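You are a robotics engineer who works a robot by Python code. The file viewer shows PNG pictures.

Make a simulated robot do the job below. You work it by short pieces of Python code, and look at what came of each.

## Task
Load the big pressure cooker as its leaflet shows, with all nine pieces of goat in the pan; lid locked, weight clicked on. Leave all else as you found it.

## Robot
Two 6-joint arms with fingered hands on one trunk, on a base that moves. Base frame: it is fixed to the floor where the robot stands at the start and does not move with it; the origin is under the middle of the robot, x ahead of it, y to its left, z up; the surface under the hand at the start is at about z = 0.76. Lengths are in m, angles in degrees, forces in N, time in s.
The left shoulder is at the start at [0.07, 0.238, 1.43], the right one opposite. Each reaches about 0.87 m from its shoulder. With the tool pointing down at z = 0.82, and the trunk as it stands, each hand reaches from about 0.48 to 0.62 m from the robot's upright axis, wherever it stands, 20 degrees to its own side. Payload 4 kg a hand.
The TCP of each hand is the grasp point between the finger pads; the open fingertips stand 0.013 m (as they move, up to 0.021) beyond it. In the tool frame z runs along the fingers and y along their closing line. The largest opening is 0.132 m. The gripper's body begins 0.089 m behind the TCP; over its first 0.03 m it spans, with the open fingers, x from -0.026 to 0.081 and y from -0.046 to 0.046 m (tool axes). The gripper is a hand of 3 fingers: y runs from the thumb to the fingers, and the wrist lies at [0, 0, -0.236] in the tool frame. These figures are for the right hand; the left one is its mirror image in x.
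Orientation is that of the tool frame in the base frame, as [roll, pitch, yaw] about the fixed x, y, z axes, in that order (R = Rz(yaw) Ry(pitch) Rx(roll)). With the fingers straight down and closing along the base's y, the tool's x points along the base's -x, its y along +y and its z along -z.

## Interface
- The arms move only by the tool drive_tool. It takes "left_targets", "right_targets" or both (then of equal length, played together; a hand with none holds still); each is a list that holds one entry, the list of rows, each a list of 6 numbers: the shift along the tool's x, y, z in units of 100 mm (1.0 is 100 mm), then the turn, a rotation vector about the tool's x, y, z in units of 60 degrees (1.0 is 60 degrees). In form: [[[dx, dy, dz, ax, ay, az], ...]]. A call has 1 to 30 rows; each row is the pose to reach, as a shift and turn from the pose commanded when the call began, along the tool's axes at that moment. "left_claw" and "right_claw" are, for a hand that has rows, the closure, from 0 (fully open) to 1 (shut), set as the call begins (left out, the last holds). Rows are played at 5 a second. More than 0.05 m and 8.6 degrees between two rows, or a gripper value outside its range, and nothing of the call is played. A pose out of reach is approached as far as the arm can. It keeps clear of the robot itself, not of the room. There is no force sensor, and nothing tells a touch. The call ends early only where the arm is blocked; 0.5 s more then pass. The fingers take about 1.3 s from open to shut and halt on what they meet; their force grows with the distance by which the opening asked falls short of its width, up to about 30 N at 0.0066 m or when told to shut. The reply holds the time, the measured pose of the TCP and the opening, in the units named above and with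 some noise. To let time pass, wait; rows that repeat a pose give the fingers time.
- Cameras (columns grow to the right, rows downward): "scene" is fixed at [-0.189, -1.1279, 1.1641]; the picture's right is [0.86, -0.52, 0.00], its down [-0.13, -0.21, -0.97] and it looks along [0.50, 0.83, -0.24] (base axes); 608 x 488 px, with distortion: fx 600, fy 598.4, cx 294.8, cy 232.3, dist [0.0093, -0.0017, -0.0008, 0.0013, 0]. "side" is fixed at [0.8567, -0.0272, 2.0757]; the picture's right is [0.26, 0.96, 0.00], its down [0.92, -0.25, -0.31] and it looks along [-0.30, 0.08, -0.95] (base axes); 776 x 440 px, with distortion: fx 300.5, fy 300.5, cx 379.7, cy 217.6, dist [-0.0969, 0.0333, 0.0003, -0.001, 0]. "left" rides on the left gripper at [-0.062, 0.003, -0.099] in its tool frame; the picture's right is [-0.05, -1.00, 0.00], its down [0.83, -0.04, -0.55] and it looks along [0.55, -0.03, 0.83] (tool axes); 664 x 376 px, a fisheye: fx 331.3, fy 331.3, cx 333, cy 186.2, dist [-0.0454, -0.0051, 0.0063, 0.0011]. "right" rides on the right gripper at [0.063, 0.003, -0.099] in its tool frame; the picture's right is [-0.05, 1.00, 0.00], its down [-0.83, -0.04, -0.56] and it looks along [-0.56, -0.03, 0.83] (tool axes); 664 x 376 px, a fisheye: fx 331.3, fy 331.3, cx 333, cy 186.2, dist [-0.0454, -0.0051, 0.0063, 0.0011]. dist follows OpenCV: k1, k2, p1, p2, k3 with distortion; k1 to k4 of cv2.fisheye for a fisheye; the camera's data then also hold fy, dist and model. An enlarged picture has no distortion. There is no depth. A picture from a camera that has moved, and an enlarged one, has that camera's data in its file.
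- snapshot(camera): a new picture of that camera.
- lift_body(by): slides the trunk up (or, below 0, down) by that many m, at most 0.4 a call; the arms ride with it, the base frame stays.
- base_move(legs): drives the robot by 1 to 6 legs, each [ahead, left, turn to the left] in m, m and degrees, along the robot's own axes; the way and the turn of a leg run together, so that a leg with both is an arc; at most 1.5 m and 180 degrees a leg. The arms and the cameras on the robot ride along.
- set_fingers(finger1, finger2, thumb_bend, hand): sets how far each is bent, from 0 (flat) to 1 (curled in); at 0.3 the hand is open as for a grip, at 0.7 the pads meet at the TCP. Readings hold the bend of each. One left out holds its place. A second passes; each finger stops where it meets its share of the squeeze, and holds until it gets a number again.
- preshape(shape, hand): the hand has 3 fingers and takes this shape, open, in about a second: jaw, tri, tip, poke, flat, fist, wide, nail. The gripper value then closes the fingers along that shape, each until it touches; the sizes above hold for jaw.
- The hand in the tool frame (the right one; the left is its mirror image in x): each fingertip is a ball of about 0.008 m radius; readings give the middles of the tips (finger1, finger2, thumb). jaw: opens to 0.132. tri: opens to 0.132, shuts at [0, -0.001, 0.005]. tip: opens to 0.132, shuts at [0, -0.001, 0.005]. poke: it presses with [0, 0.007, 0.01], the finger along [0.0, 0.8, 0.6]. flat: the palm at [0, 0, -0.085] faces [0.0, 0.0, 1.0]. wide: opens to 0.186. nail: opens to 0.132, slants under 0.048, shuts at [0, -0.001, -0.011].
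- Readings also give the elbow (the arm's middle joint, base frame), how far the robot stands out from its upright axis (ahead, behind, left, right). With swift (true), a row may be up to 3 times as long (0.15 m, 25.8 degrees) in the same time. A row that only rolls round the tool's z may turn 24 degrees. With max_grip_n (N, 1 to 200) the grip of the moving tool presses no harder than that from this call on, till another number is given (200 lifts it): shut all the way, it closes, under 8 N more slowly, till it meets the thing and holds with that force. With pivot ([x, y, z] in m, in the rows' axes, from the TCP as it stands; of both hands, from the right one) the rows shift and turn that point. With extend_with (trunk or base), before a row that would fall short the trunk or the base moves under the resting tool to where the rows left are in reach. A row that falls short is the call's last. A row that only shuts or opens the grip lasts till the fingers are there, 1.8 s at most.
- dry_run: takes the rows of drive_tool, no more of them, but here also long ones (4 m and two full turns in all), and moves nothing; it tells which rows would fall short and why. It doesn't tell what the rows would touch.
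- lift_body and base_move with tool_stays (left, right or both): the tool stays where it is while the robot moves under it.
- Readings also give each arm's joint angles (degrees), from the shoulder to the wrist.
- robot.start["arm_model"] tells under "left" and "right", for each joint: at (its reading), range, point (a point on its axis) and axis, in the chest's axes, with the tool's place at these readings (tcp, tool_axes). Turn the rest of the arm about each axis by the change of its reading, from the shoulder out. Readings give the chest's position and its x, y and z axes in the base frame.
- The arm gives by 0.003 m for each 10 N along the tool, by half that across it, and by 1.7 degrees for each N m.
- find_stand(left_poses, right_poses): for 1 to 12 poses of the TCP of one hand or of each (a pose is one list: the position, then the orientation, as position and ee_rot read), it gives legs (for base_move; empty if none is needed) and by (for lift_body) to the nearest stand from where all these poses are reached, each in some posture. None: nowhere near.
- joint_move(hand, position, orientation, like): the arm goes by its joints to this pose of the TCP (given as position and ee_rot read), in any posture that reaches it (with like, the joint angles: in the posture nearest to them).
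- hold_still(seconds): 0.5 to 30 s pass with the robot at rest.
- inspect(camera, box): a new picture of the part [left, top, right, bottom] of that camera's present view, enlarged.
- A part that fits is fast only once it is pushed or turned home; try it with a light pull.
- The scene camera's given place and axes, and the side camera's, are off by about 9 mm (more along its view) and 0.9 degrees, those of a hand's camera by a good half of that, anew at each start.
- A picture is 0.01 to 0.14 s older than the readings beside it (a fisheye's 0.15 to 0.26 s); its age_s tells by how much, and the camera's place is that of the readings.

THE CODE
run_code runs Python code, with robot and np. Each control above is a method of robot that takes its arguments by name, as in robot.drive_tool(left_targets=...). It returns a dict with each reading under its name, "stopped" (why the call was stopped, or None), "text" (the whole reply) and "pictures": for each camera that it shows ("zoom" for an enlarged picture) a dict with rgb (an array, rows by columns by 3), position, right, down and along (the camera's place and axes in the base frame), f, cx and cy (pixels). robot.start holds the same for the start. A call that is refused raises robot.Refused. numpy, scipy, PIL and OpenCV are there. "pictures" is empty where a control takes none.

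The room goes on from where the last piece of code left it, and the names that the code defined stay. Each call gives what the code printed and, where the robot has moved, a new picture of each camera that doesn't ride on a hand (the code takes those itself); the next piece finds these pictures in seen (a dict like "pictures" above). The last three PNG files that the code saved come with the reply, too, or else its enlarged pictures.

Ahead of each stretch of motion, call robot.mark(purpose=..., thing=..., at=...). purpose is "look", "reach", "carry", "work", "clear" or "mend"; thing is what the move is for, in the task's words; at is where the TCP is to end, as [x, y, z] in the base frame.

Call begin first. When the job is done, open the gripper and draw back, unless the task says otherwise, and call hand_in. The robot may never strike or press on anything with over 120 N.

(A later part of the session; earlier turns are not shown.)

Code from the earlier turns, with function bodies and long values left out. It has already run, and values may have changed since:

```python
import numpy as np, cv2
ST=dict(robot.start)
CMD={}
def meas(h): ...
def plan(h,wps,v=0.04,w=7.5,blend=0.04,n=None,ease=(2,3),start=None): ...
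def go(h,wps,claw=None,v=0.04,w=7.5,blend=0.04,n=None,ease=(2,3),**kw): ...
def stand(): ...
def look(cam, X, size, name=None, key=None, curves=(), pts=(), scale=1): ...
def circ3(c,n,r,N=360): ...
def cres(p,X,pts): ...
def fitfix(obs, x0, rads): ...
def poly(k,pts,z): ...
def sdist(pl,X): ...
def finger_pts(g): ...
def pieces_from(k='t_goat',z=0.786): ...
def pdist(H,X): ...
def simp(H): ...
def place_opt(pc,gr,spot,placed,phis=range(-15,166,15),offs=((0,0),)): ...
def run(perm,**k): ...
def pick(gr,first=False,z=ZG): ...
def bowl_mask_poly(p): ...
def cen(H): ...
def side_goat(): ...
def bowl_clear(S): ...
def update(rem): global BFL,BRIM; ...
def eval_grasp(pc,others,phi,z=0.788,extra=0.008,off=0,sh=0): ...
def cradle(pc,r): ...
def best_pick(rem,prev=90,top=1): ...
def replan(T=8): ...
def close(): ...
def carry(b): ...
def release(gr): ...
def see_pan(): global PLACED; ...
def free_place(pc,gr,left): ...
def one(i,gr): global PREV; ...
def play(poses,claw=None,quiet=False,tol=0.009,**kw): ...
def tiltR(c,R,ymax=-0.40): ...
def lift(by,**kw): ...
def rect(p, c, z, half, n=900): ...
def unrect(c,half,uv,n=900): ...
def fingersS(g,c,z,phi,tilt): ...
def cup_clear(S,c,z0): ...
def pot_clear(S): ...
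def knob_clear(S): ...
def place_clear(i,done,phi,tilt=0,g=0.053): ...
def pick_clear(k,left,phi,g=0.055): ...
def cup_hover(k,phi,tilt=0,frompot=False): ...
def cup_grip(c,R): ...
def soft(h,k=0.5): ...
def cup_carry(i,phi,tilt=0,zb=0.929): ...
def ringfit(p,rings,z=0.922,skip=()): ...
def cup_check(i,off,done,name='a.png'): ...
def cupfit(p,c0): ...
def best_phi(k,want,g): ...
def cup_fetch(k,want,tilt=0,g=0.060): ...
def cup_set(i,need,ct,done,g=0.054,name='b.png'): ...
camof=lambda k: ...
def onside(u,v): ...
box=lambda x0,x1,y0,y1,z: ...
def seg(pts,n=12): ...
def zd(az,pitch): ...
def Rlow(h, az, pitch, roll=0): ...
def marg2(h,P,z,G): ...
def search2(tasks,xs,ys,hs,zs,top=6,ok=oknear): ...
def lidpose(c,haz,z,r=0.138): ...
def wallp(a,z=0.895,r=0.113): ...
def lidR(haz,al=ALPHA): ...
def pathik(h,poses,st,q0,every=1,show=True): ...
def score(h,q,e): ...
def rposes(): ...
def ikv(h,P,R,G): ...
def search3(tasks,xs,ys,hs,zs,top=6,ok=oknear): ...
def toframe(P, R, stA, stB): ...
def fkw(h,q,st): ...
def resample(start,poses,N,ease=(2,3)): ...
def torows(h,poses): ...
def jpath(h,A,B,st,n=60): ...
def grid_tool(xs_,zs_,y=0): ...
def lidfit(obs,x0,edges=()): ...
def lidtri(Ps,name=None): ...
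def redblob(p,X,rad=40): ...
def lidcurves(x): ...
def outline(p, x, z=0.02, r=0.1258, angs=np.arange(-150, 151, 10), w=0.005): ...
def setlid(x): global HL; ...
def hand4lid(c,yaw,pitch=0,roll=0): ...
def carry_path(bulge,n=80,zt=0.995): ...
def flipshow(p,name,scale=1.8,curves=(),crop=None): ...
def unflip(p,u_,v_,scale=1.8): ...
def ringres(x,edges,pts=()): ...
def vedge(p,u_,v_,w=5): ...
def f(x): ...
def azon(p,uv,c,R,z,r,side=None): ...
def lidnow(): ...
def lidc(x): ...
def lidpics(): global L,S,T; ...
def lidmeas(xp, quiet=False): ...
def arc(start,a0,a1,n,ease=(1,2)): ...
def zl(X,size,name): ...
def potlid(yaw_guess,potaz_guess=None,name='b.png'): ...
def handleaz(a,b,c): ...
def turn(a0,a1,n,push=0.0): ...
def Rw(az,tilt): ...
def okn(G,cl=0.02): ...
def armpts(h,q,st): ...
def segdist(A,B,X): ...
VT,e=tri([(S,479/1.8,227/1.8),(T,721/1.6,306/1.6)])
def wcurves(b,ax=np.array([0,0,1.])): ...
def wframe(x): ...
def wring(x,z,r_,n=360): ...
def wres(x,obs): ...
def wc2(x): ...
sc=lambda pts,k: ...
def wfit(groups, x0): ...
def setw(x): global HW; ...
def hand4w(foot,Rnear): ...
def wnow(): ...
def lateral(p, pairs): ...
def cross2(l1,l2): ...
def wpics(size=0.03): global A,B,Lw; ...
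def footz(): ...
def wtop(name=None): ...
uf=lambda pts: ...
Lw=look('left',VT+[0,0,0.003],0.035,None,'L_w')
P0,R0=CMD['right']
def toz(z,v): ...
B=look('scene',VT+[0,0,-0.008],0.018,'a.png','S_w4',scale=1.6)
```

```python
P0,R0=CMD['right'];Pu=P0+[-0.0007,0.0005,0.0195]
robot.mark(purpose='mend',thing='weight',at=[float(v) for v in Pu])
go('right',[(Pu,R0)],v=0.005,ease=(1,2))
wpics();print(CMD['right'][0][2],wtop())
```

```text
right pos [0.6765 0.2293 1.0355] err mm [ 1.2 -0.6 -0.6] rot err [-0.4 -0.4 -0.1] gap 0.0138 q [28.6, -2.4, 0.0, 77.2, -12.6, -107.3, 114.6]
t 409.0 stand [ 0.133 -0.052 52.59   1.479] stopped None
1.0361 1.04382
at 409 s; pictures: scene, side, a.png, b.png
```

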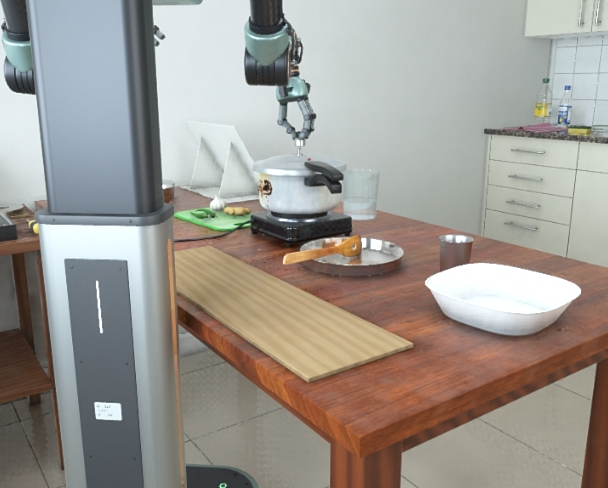

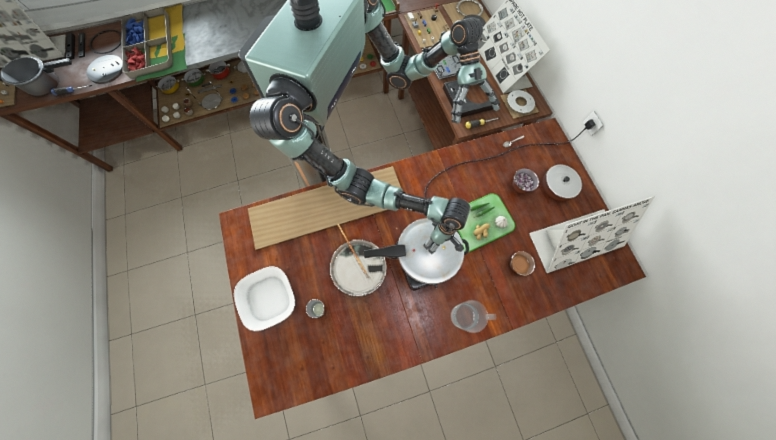

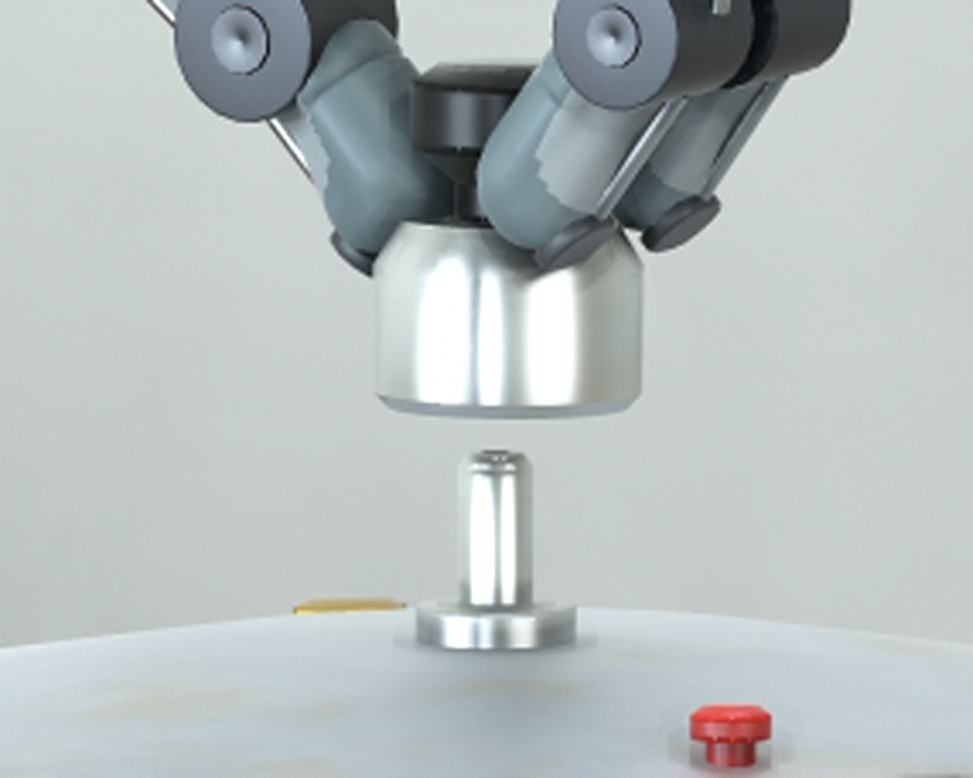

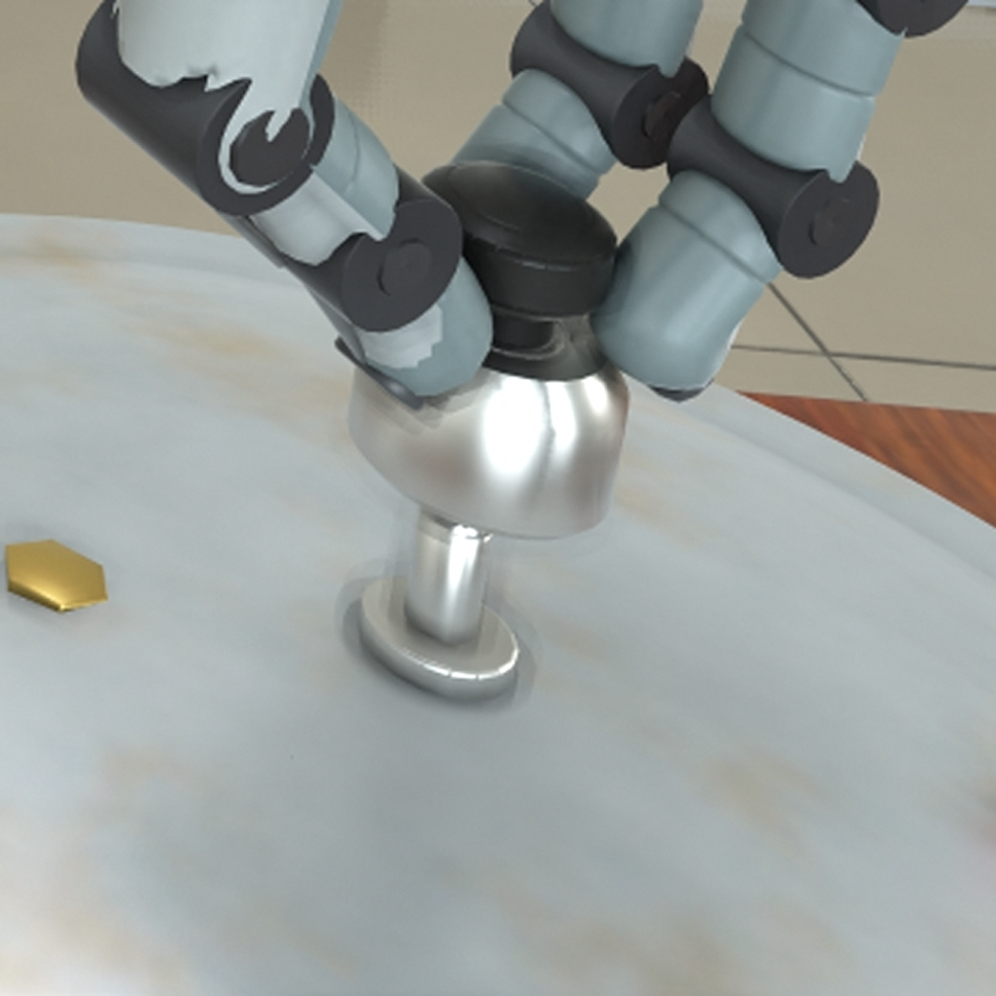

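```python
print(CMD['right'], meas('right'))
print(wtop())
wpics()
```

```text
(array([0.6753, 0.2299, 1.0361]), array([[ 0.8985,  0.424 ,  0.1138],
       [ 0.4363, -0.8913, -0.1236],
       [ 0.049 ,  0.1607, -0.9858]])) (array([0.6765, 0.2293, 1.0355]), array([[ 0.8991,  0.4209,  0.1205],
       [ 0.4346, -0.8911, -0.1308],
       [ 0.0523,  0.17  , -0.9841]]))
1.04382
at 409 s; pictures: a.png, b.png
```

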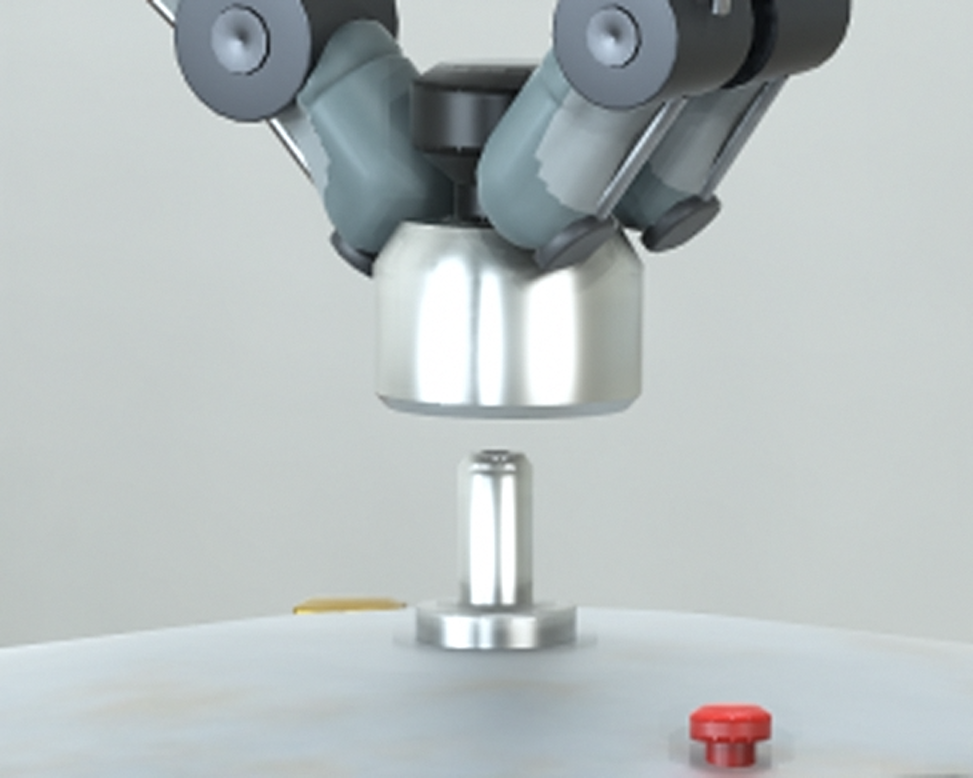

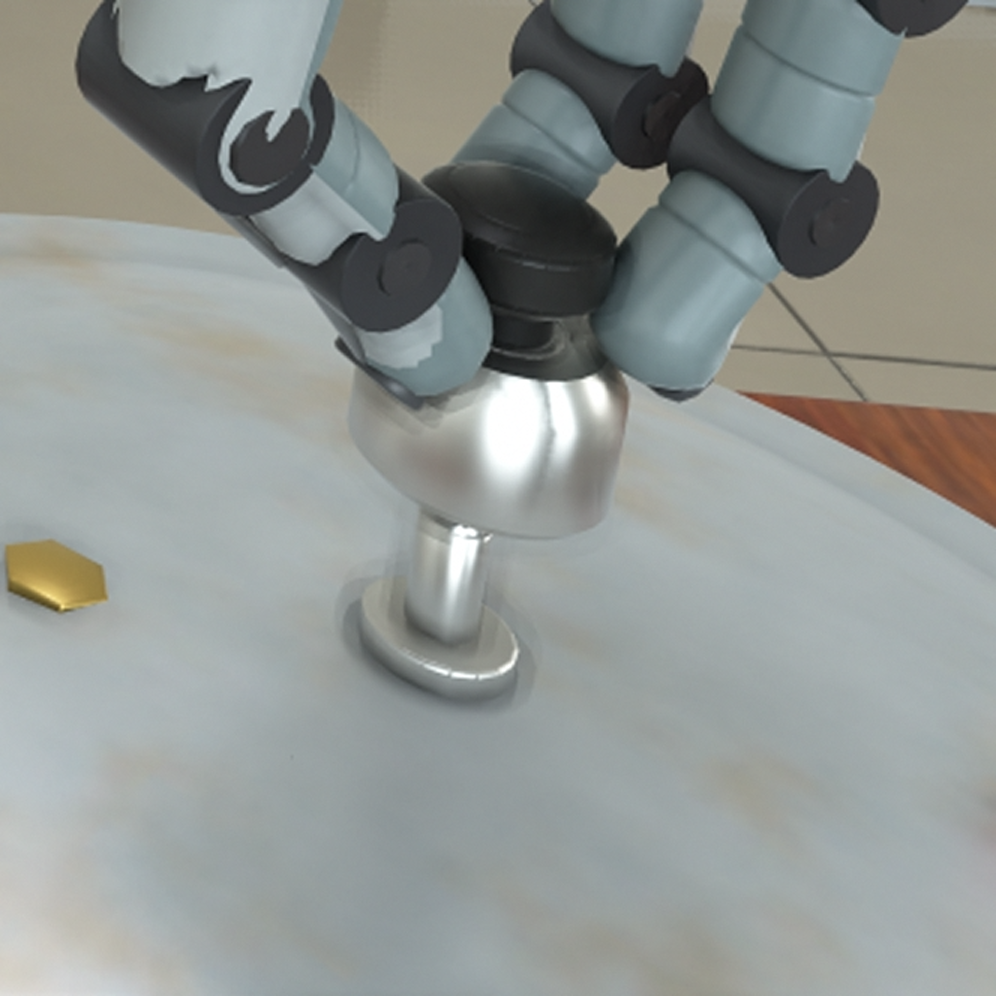

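```python
R0=CMD['right'][1]
t=CMD['right'][0]+[-0.0009,0.0012,-0.003]
robot.mark(purpose='carry',thing='weight',at=[float(t[0]),float(t[1]),1.0152])
play({'right':plan('right',[(t,R0)],v=0.003,ease=(1,2))},quiet=True)
print(CMD['right'][0],wtop());wpics()
```

```text
[0.6744 0.2311 1.0331] 1.04132
at 410 s; pictures: scene, side, a.png, b.png
```

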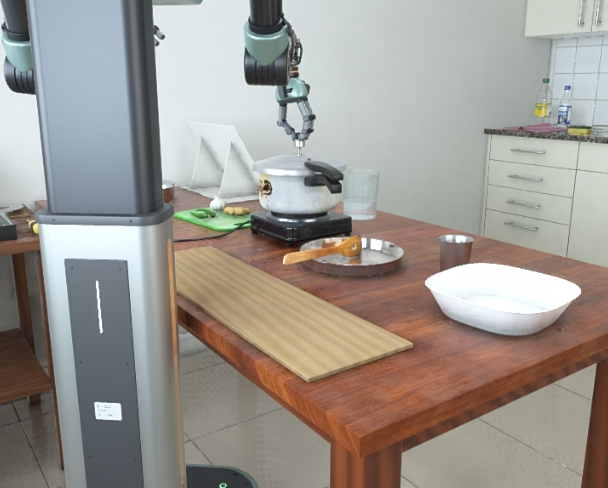

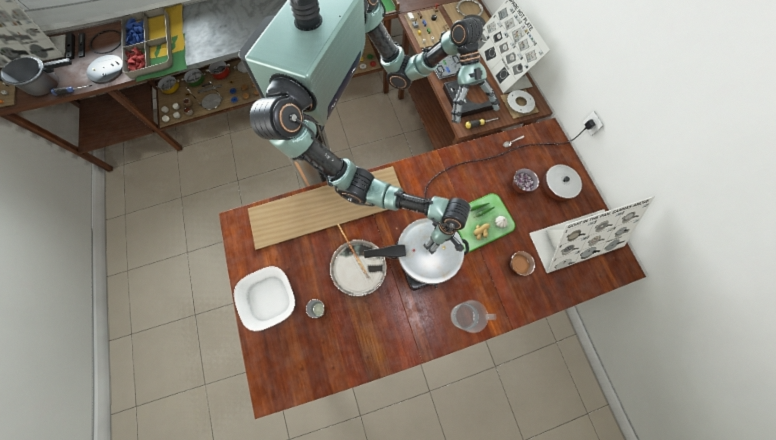

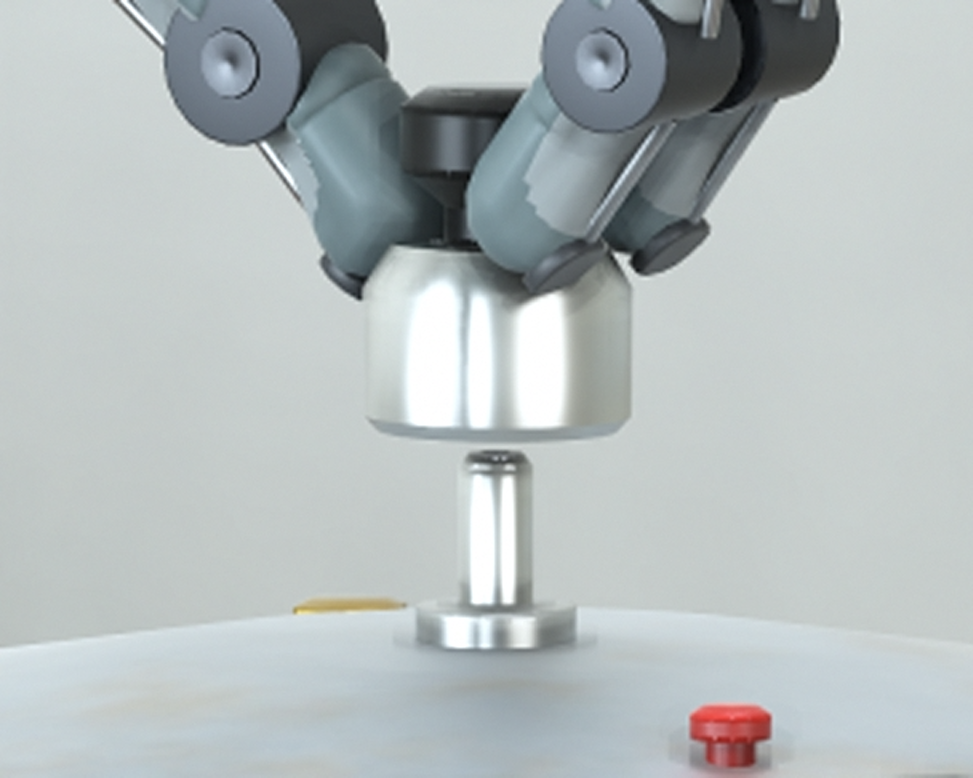

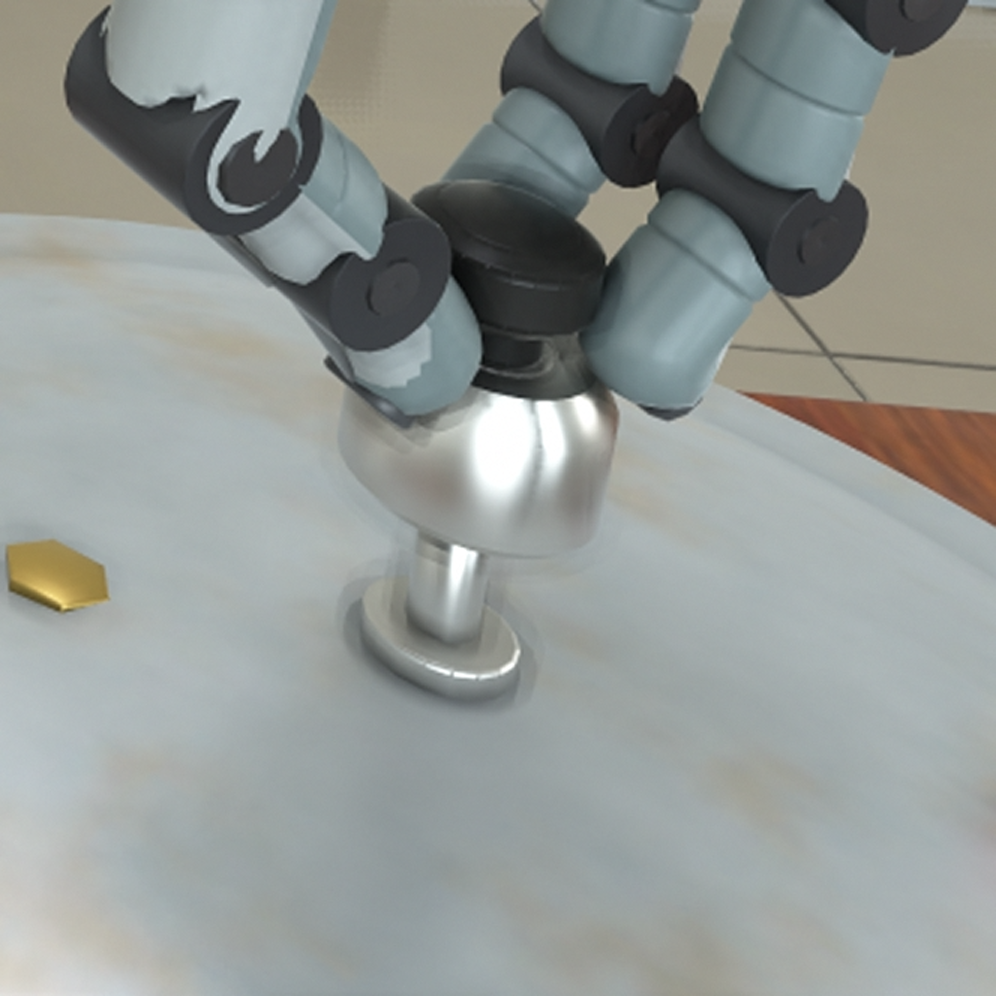

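```python
from PIL import Image
im=Image.open('b.png');im.crop((300,350,660,730)).resize((1080,1140),Image.LANCZOS).save('c.png')
```

```text
at 410 s; pictures: c.png
```

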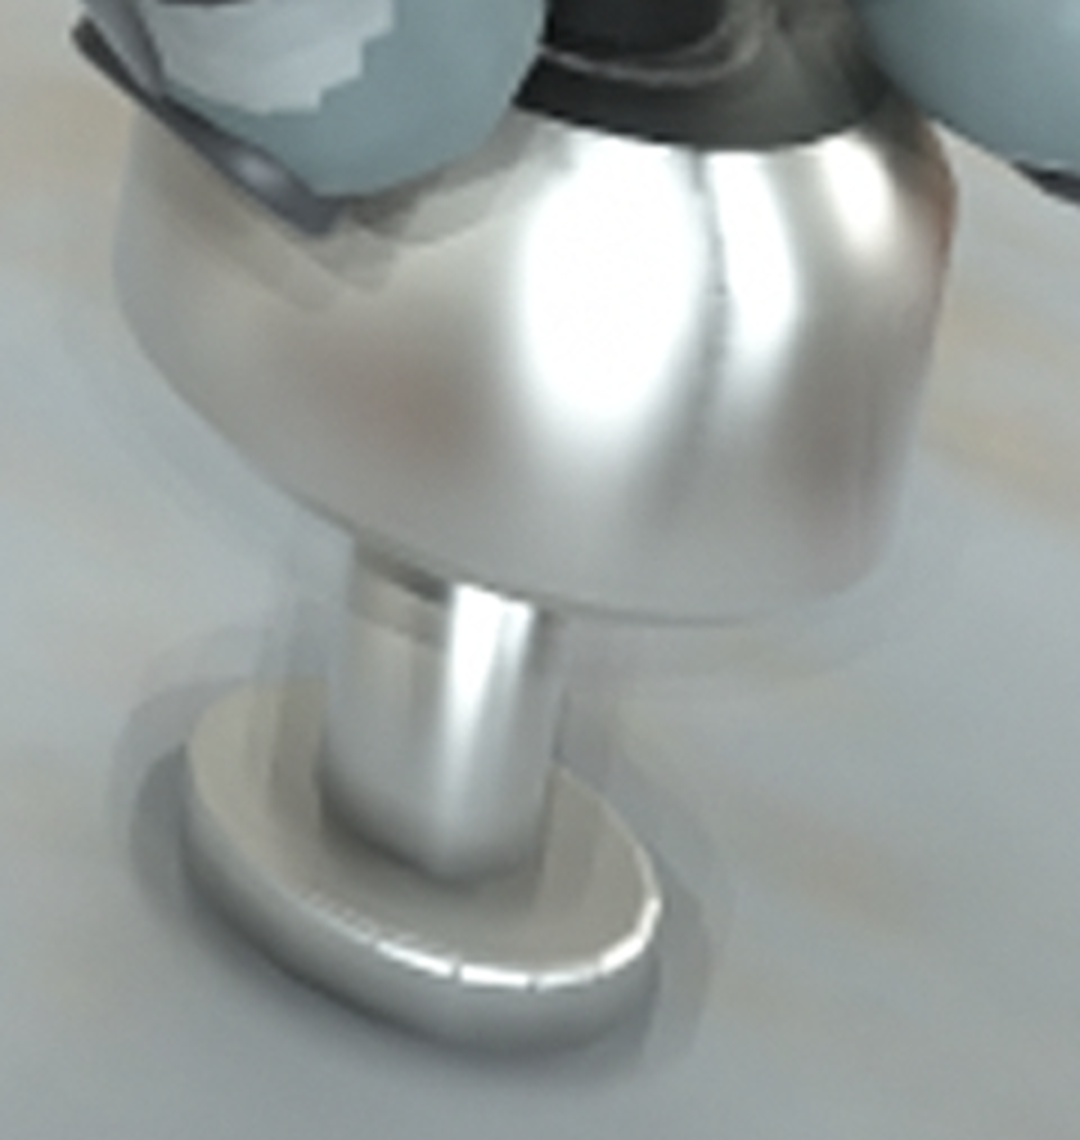

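```python
c2=lambda u,v:unflip(Lw,300+u/3,350+v/3,1.5)
Lwt=lateral(Lw,[(c2(113,260),c2(897,520)),(c2(350,580),c2(565,660)),(c2(186,770),c2(661,910))])
Swt=lateral(B,[tuple(sc([(365,400),(631,400)],1.6)),tuple(sc([(459,520),(532,520)],1.6)),tuple(sc([(415,625),(578,625)],1.6))])
w_,t_,nn_=[cross2(a,b) for a,b in zip(Lwt,Swt)]
print(w_-t_,w_-nn_)
```

```text
[ 0.0002 -0.0003] [ 0.0001 -0.0003]
at 410 s; pictures: none, as the robot has not moved
```

```python
t=CMD['right'][0]+[-0.0002,0.0003,0];t[2]=1.0185
play({'right':plan('right',[(t,R0)],v=0.003,ease=(1,2))},quiet=True,tol=0.015)
k=wtop();print(k,meas('right')[0])
if k<1.0285:
    robot.mark(purpose='work',thing='weight',at=[float(t[0]),float(t[1]),1.0075])
    toz(1.0075,0.003)
wpics()
```

```text
1.02789 [0.6753 0.231  1.0194]
cmd 1.0075 meas 1.0143 knob 1.02295  (if free: 1.0229)
at 413 s; pictures: scene, side, a.png, b.png
```

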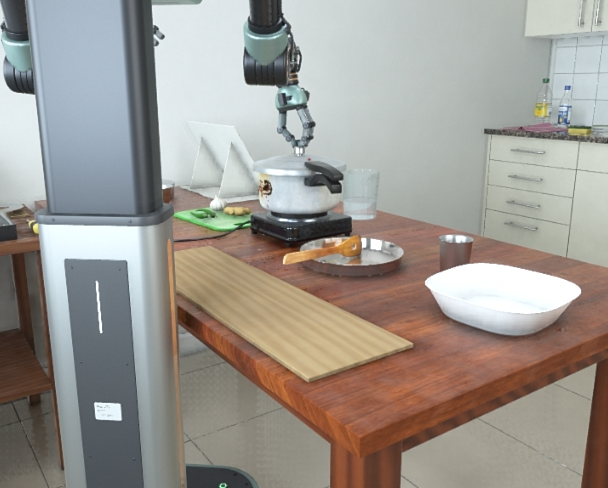

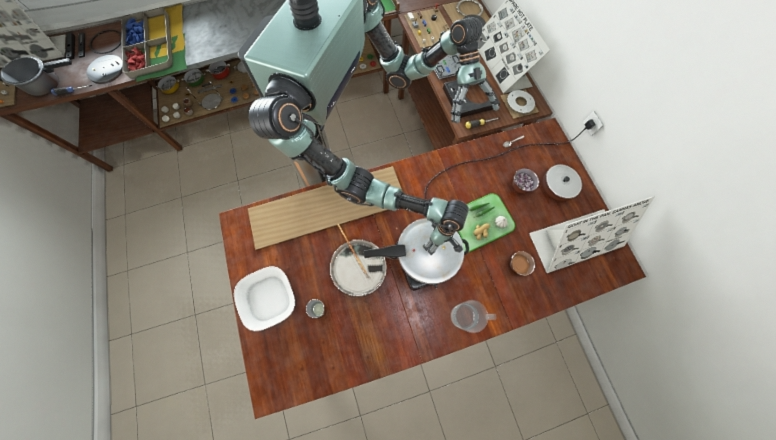

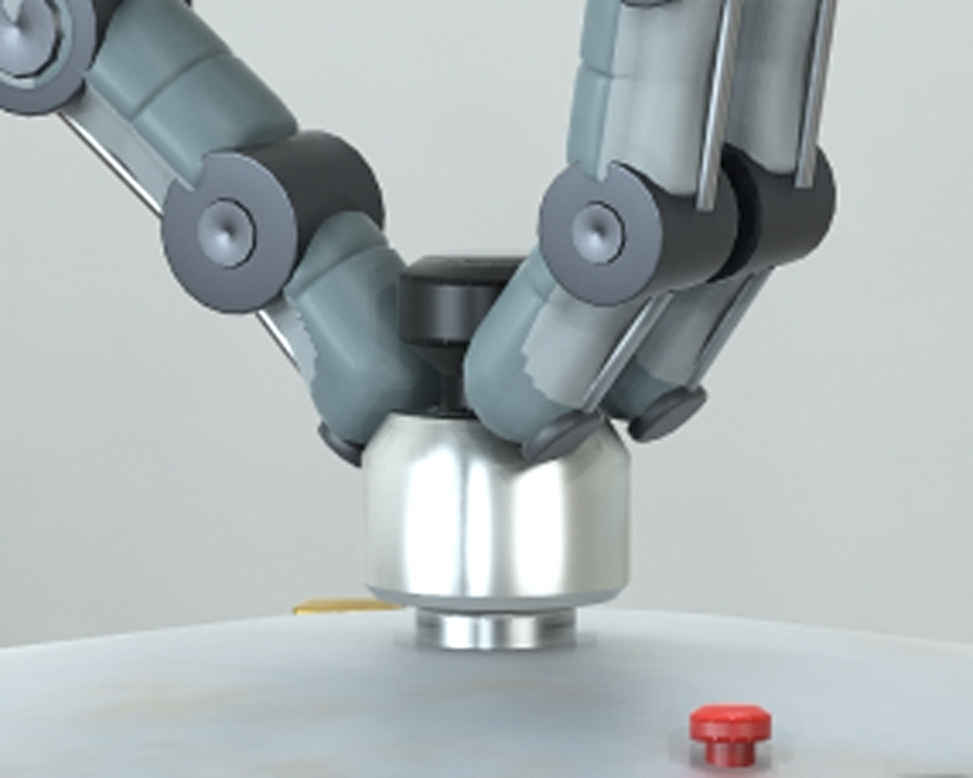

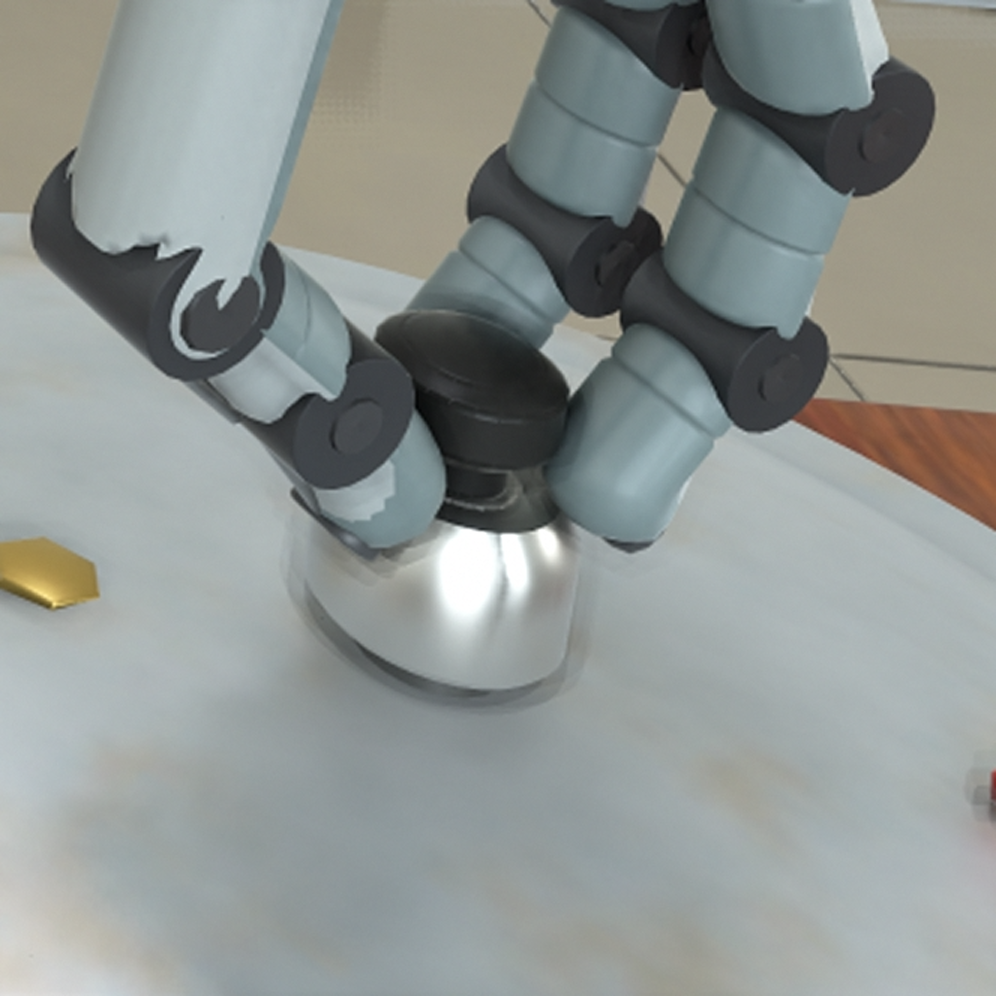

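```python
t=CMD['right'][0].copy()
robot.mark(purpose='work',thing='weight',at=[float(t[0]),float(t[1]),1.0157])
zs=[1.0095,1.0115,1.0130,1.0141,1.0148,1.0153,1.0156,1.0157]
play({'right':[(np.array([t[0],t[1],z]),R0) for z in zs]},quiet=True,tol=0.015)
print([wtop() for _ in range(3)],meas('right')[0],'free would be',1.0157+0.0077)
wpics()
```

```text
[1.02441, 1.02441, 1.02441] [0.6761 0.2312 1.0154] free would be 1.0234
at 415 s; pictures: scene, side, a.png, b.png
```

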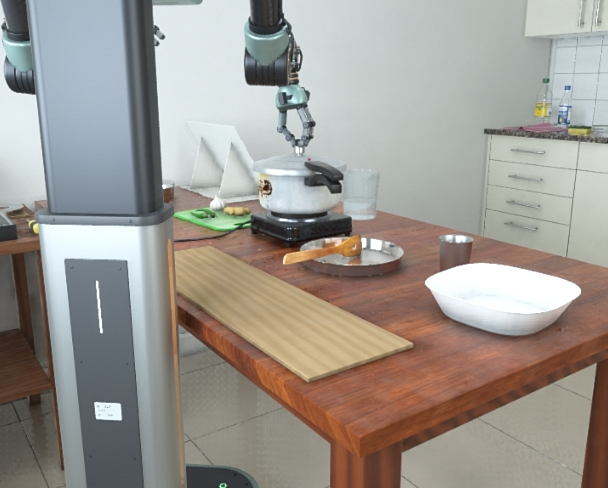

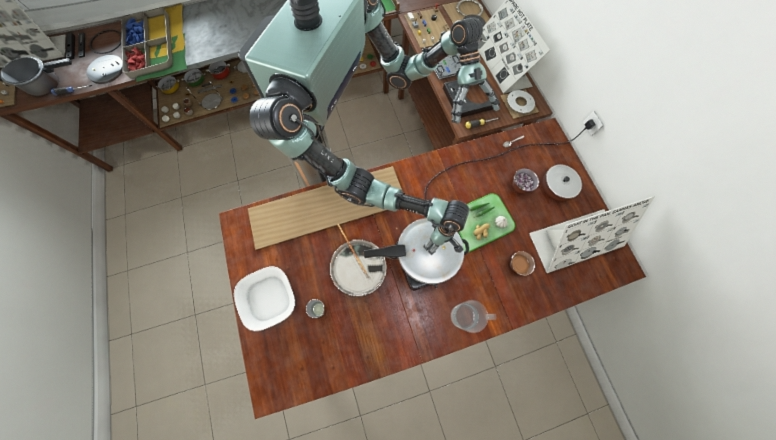

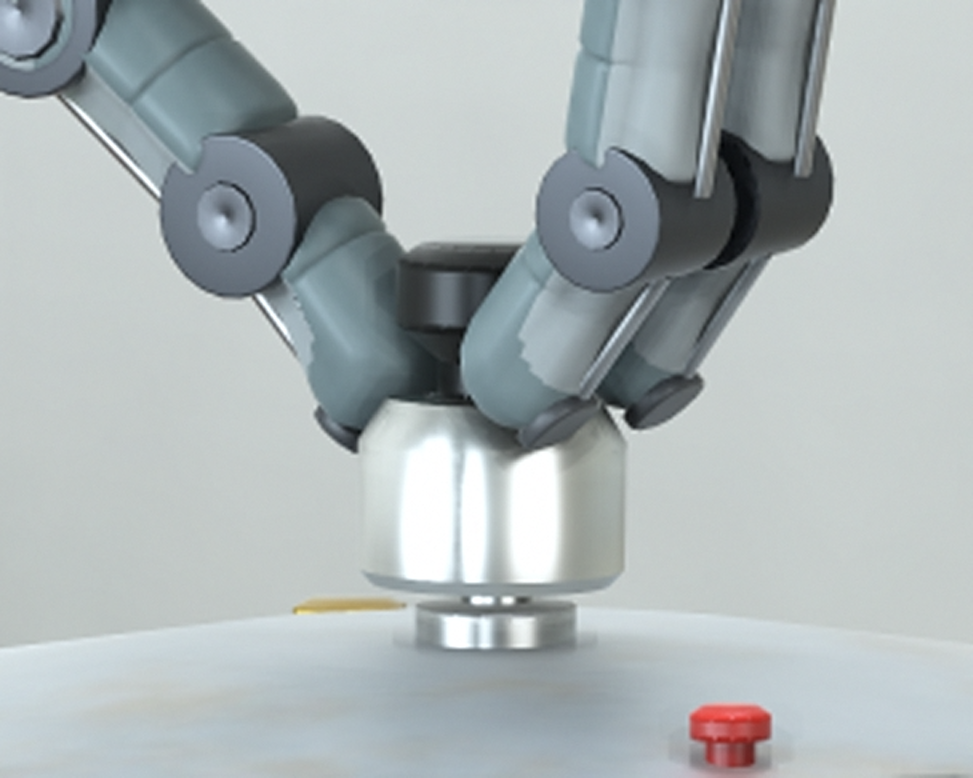

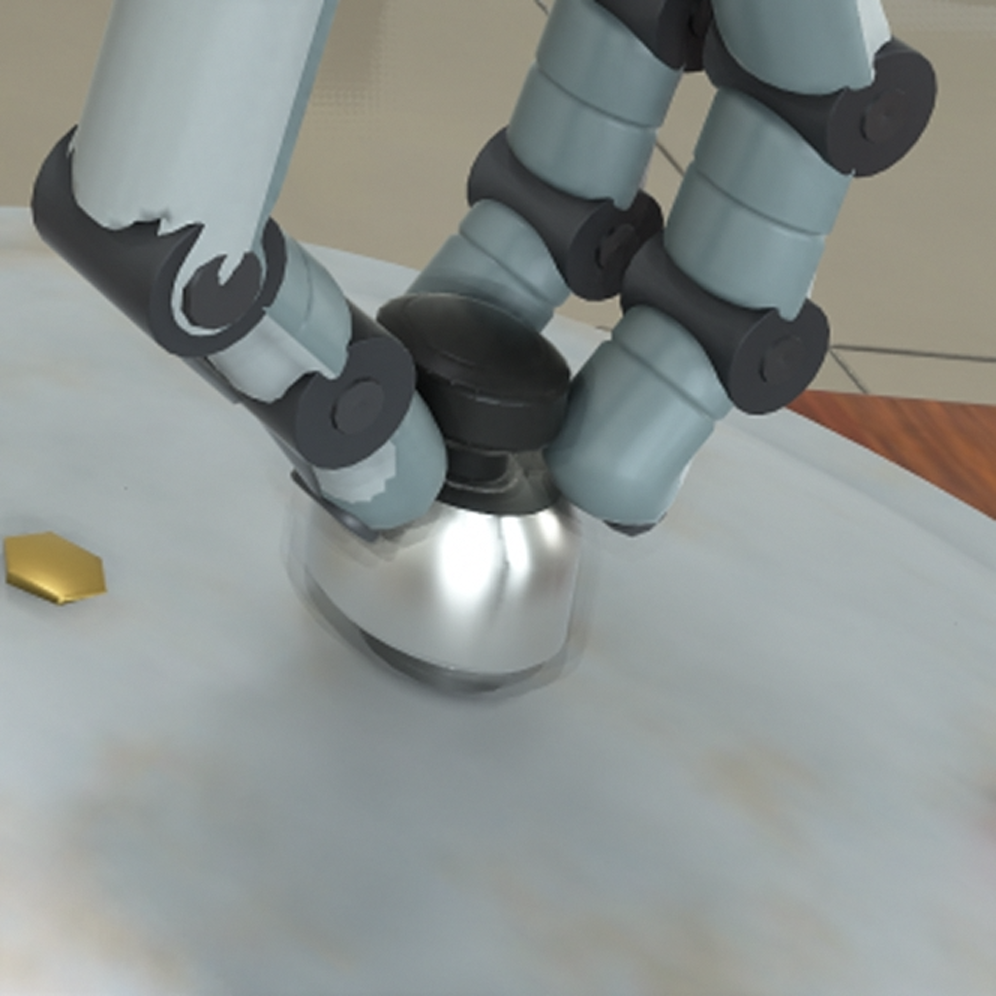

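```python
def gshot(n=2):
    out={}
    for key,X,s in (('vent',VT+[0,0,0.006],0.03),('pot',np.array([0.66,0.16,0.94]),0.11)):
        ims=[look('scene',X,s,None,'S_g')['rgb'].astype(np.float32).mean(2) for _ in range(n)]
        out[key]=np.mean(ims,0)
    return out
def reg(a,b,box,only_y=False):
    l,t,r,bt=box
    A_=cv2.GaussianBlur(a,(0,0),1.5);B_=cv2.GaussianBlur(b,(0,0),1.5)
    d=np.zeros(2)
    for it in range(25):
        Bw=cv2.warpAffine(B_,np.float32([[1,0,np.round(d[0])],[0,1,np.round(d[1])]]),B_.shape[::-1],flags=cv2.INTER_NEAREST|cv2.WARP_INVERSE_MAP,borderMode=cv2.BORDER_REPLICATE)
        gy,gx=np.gradient((A_+Bw)/2)
        s=(slice(t,bt),slice(l,r))
        M=np.c_[gx[s].ravel()*(0 if only_y else 1),gy[s].ravel(),np.ones(gx[s].size),A_[s].ravel()-A_[s].mean()]
        x=np.linalg.lstsq(M,(A_-Bw)[s].ravel(),rcond=None)[0]
        dn=np.round(d)+x[:2]
        if np.all(np.round(dn)==np.round(d)): d=dn;break
        d=dn
    return d
G0=gshot();G1=gshot()
Image.fromarray(G0['pot'].astype(np.uint8)).resize((1216,976)).save('c.png')
k=1/1.6
ROI={'brass':[int(x*k) for x in (280,590,355,625)],'red':[int(x*k) for x in (670,690,790,775)],'nut':[int(x*k) for x in (405,622,590,660)]}
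for n_r,b in ROI.items(): print(n_r,reg(G0['vent'],G1['vent'],b).round(3))
print(G0['vent'].shape,np.abs(G0['vent']-G1['vent']).mean())
```

```text
brass [0.025 0.001]
red [-0.003  0.003]
nut [-0.002  0.002]
(486, 608) 0.5493769
at 415 s; pictures: c.png
```

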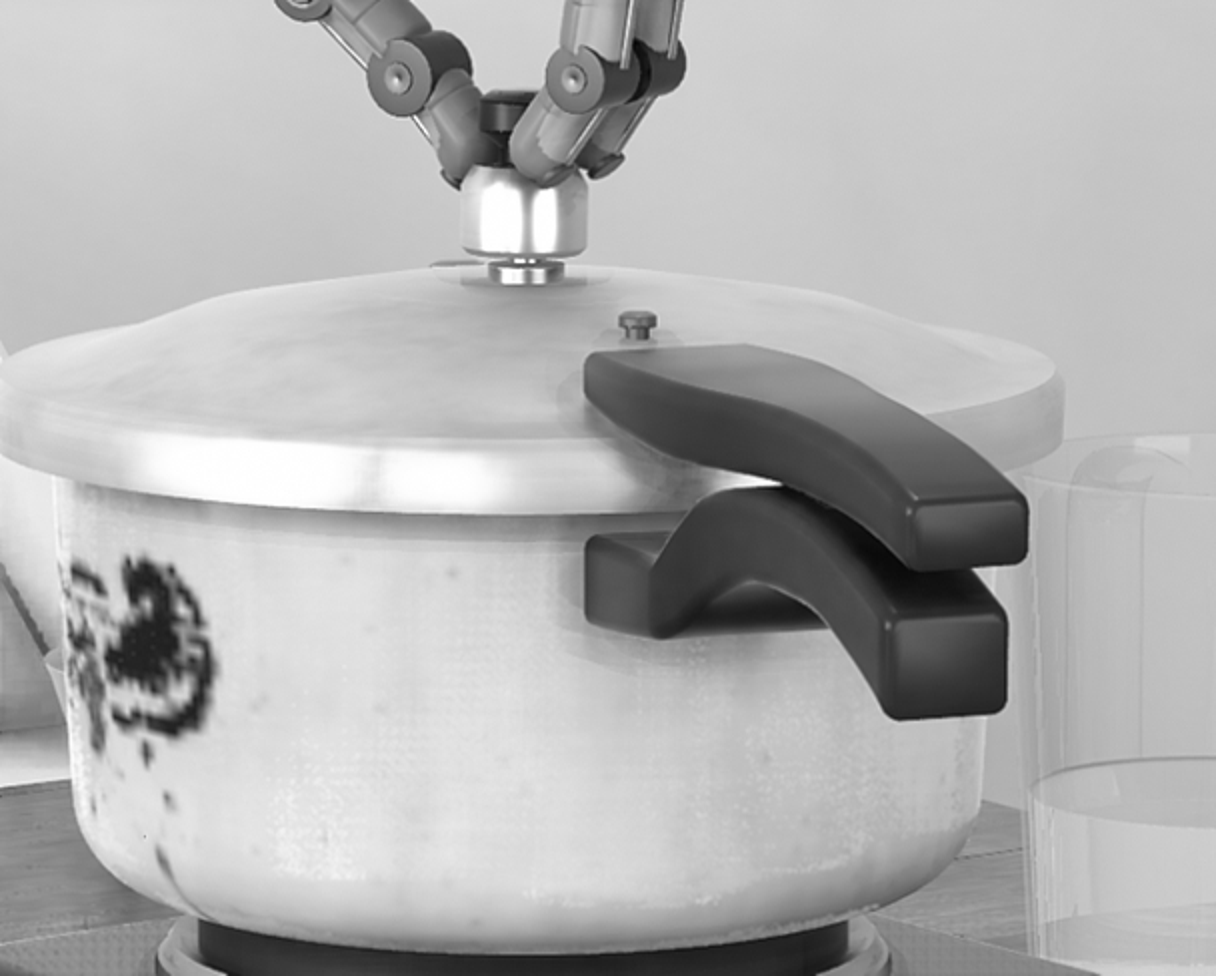

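```python
ROI2={'tail':(448,240,522,275),'root':(286,170,380,215),'ptail':(436,335,510,366),'logo':(40,270,115,380)}
def gauge(ref=None,pr=True):
    ref=ref or G0;g=gshot(2);o={}
    for n_r,b in ROI.items(): o[n_r]=reg(ref['vent'],g['vent'],b)*[1,-1]/5.6*1000
    for n_r,b in ROI2.items(): o[n_r]=reg(ref['pot'],g['pot'],b)*[1,-1]/2.0*1000
    if pr: print(' '.join('%s(%.0f,%.1f)'%(k_,*v) for k_,v in o.items()),'um')
    return g
t=CMD['right'][0].copy();t[2]=1.0340
robot.mark(purpose='mend',thing='weight',at=[float(x) for x in t])
play({'right':plan('right',[(t,R0)],v=0.005,ease=(1,2))},quiet=True,tol=0.015)
k=wtop();print(k,k-t[2],meas('right')[0]);Gf=gauge();wpics()
```

```text
1.04228 0.008280000000000065 [0.6756 0.2316 1.0333]
brass(-2,9.4) red(12,-5.7) nut(-17,75.0) tail(-20,-5.9) root(-53,-50.1) ptail(-20,1.3) logo(-13,1.6) um
at 417 s; pictures: scene, side, a.png, b.png
```

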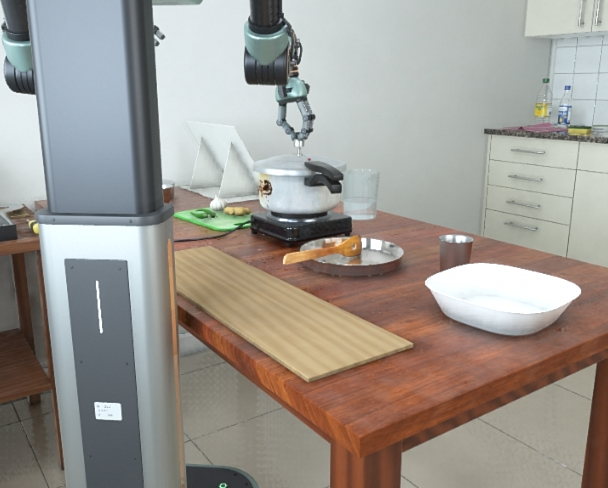

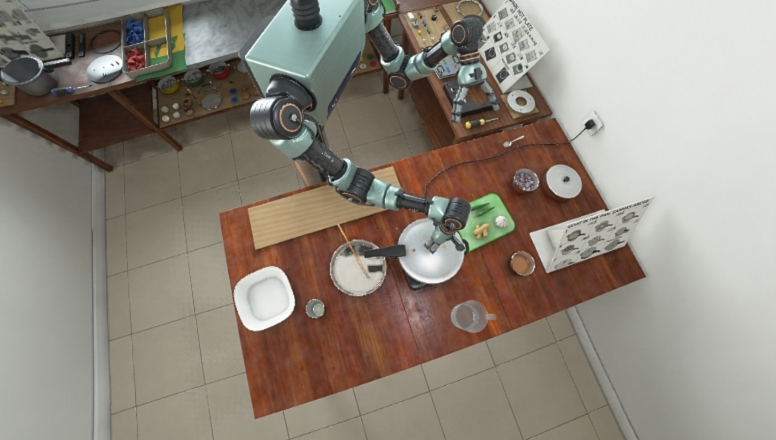

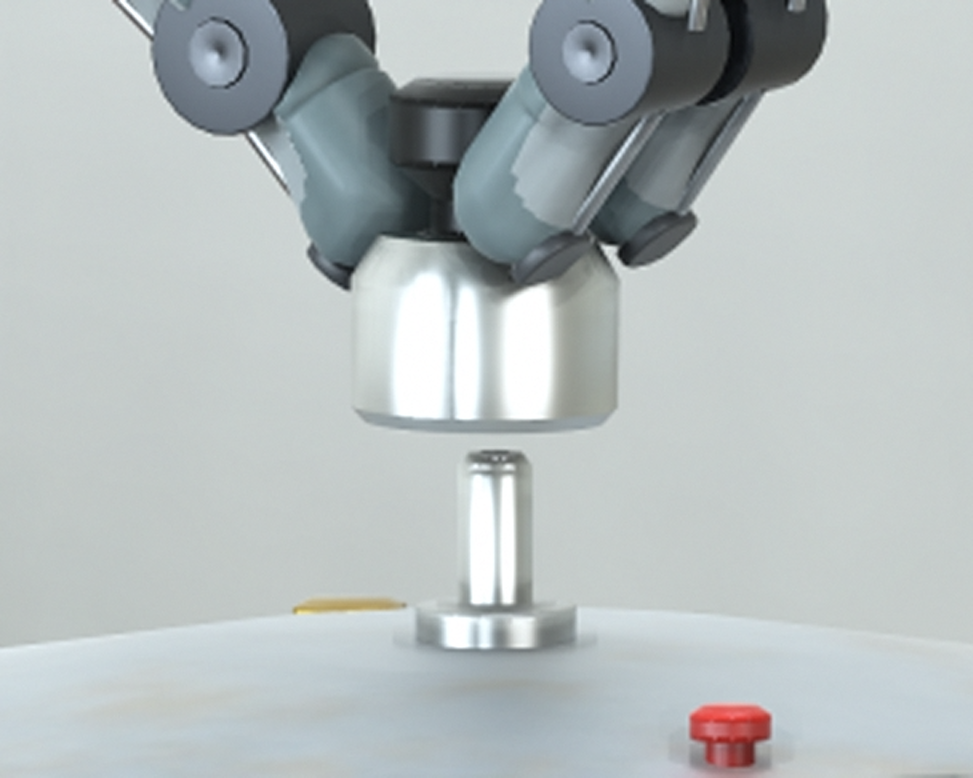

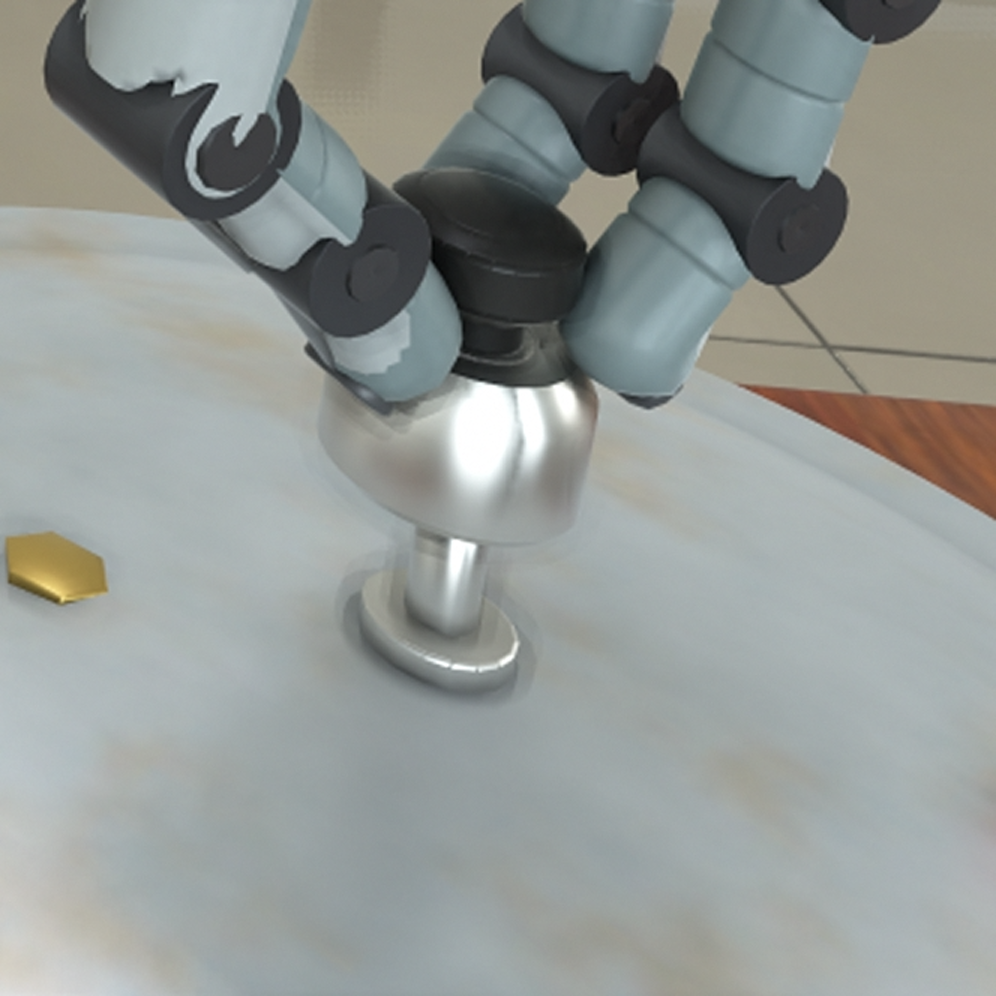

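```python
c1=lambda u,v:unflip(Lw,u,v,1.5)
Lwt=lateral(Lw,[(c1(318,427),c1(580,513)),(c1(411,538),c1(487,563)),(c1(362,600),c1(519,647))])
Swt=lateral(B,[tuple(sc([(351,390),(618,390)],1.6)),tuple(sc([(459,520),(532,520)],1.6)),tuple(sc([(415,625),(578,625)],1.6))])
w_,t_,nn_=[cross2(a,b) for a,b in zip(Lwt,Swt)]
off=w_-(t_+nn_)/2;print(off*1000)
t=CMD['right'][0]+[-off[0],-off[1],-0.0015]
robot.mark(purpose='carry',thing='weight',at=[float(t[0]),float(t[1]),1.0145])
play({'right':plan('right',[(t,R0)],v=0.003,ease=(1,2))},quiet=True)
k=wtop();print(CMD['right'][0],k,k-t[2]);Gf=gauge();wpics()
```

```text
[-0.1964  1.9708]
[0.6744 0.2294 1.0325] 1.04111 0.008610000000000007
brass(-3,8.3) red(8,-5.2) nut(-17,72.8) tail(-18,-9.4) root(-42,-15.4) ptail(-19,1.5) logo(-12,2.1) um
at 418 s; pictures: scene, side, a.png, b.png
```

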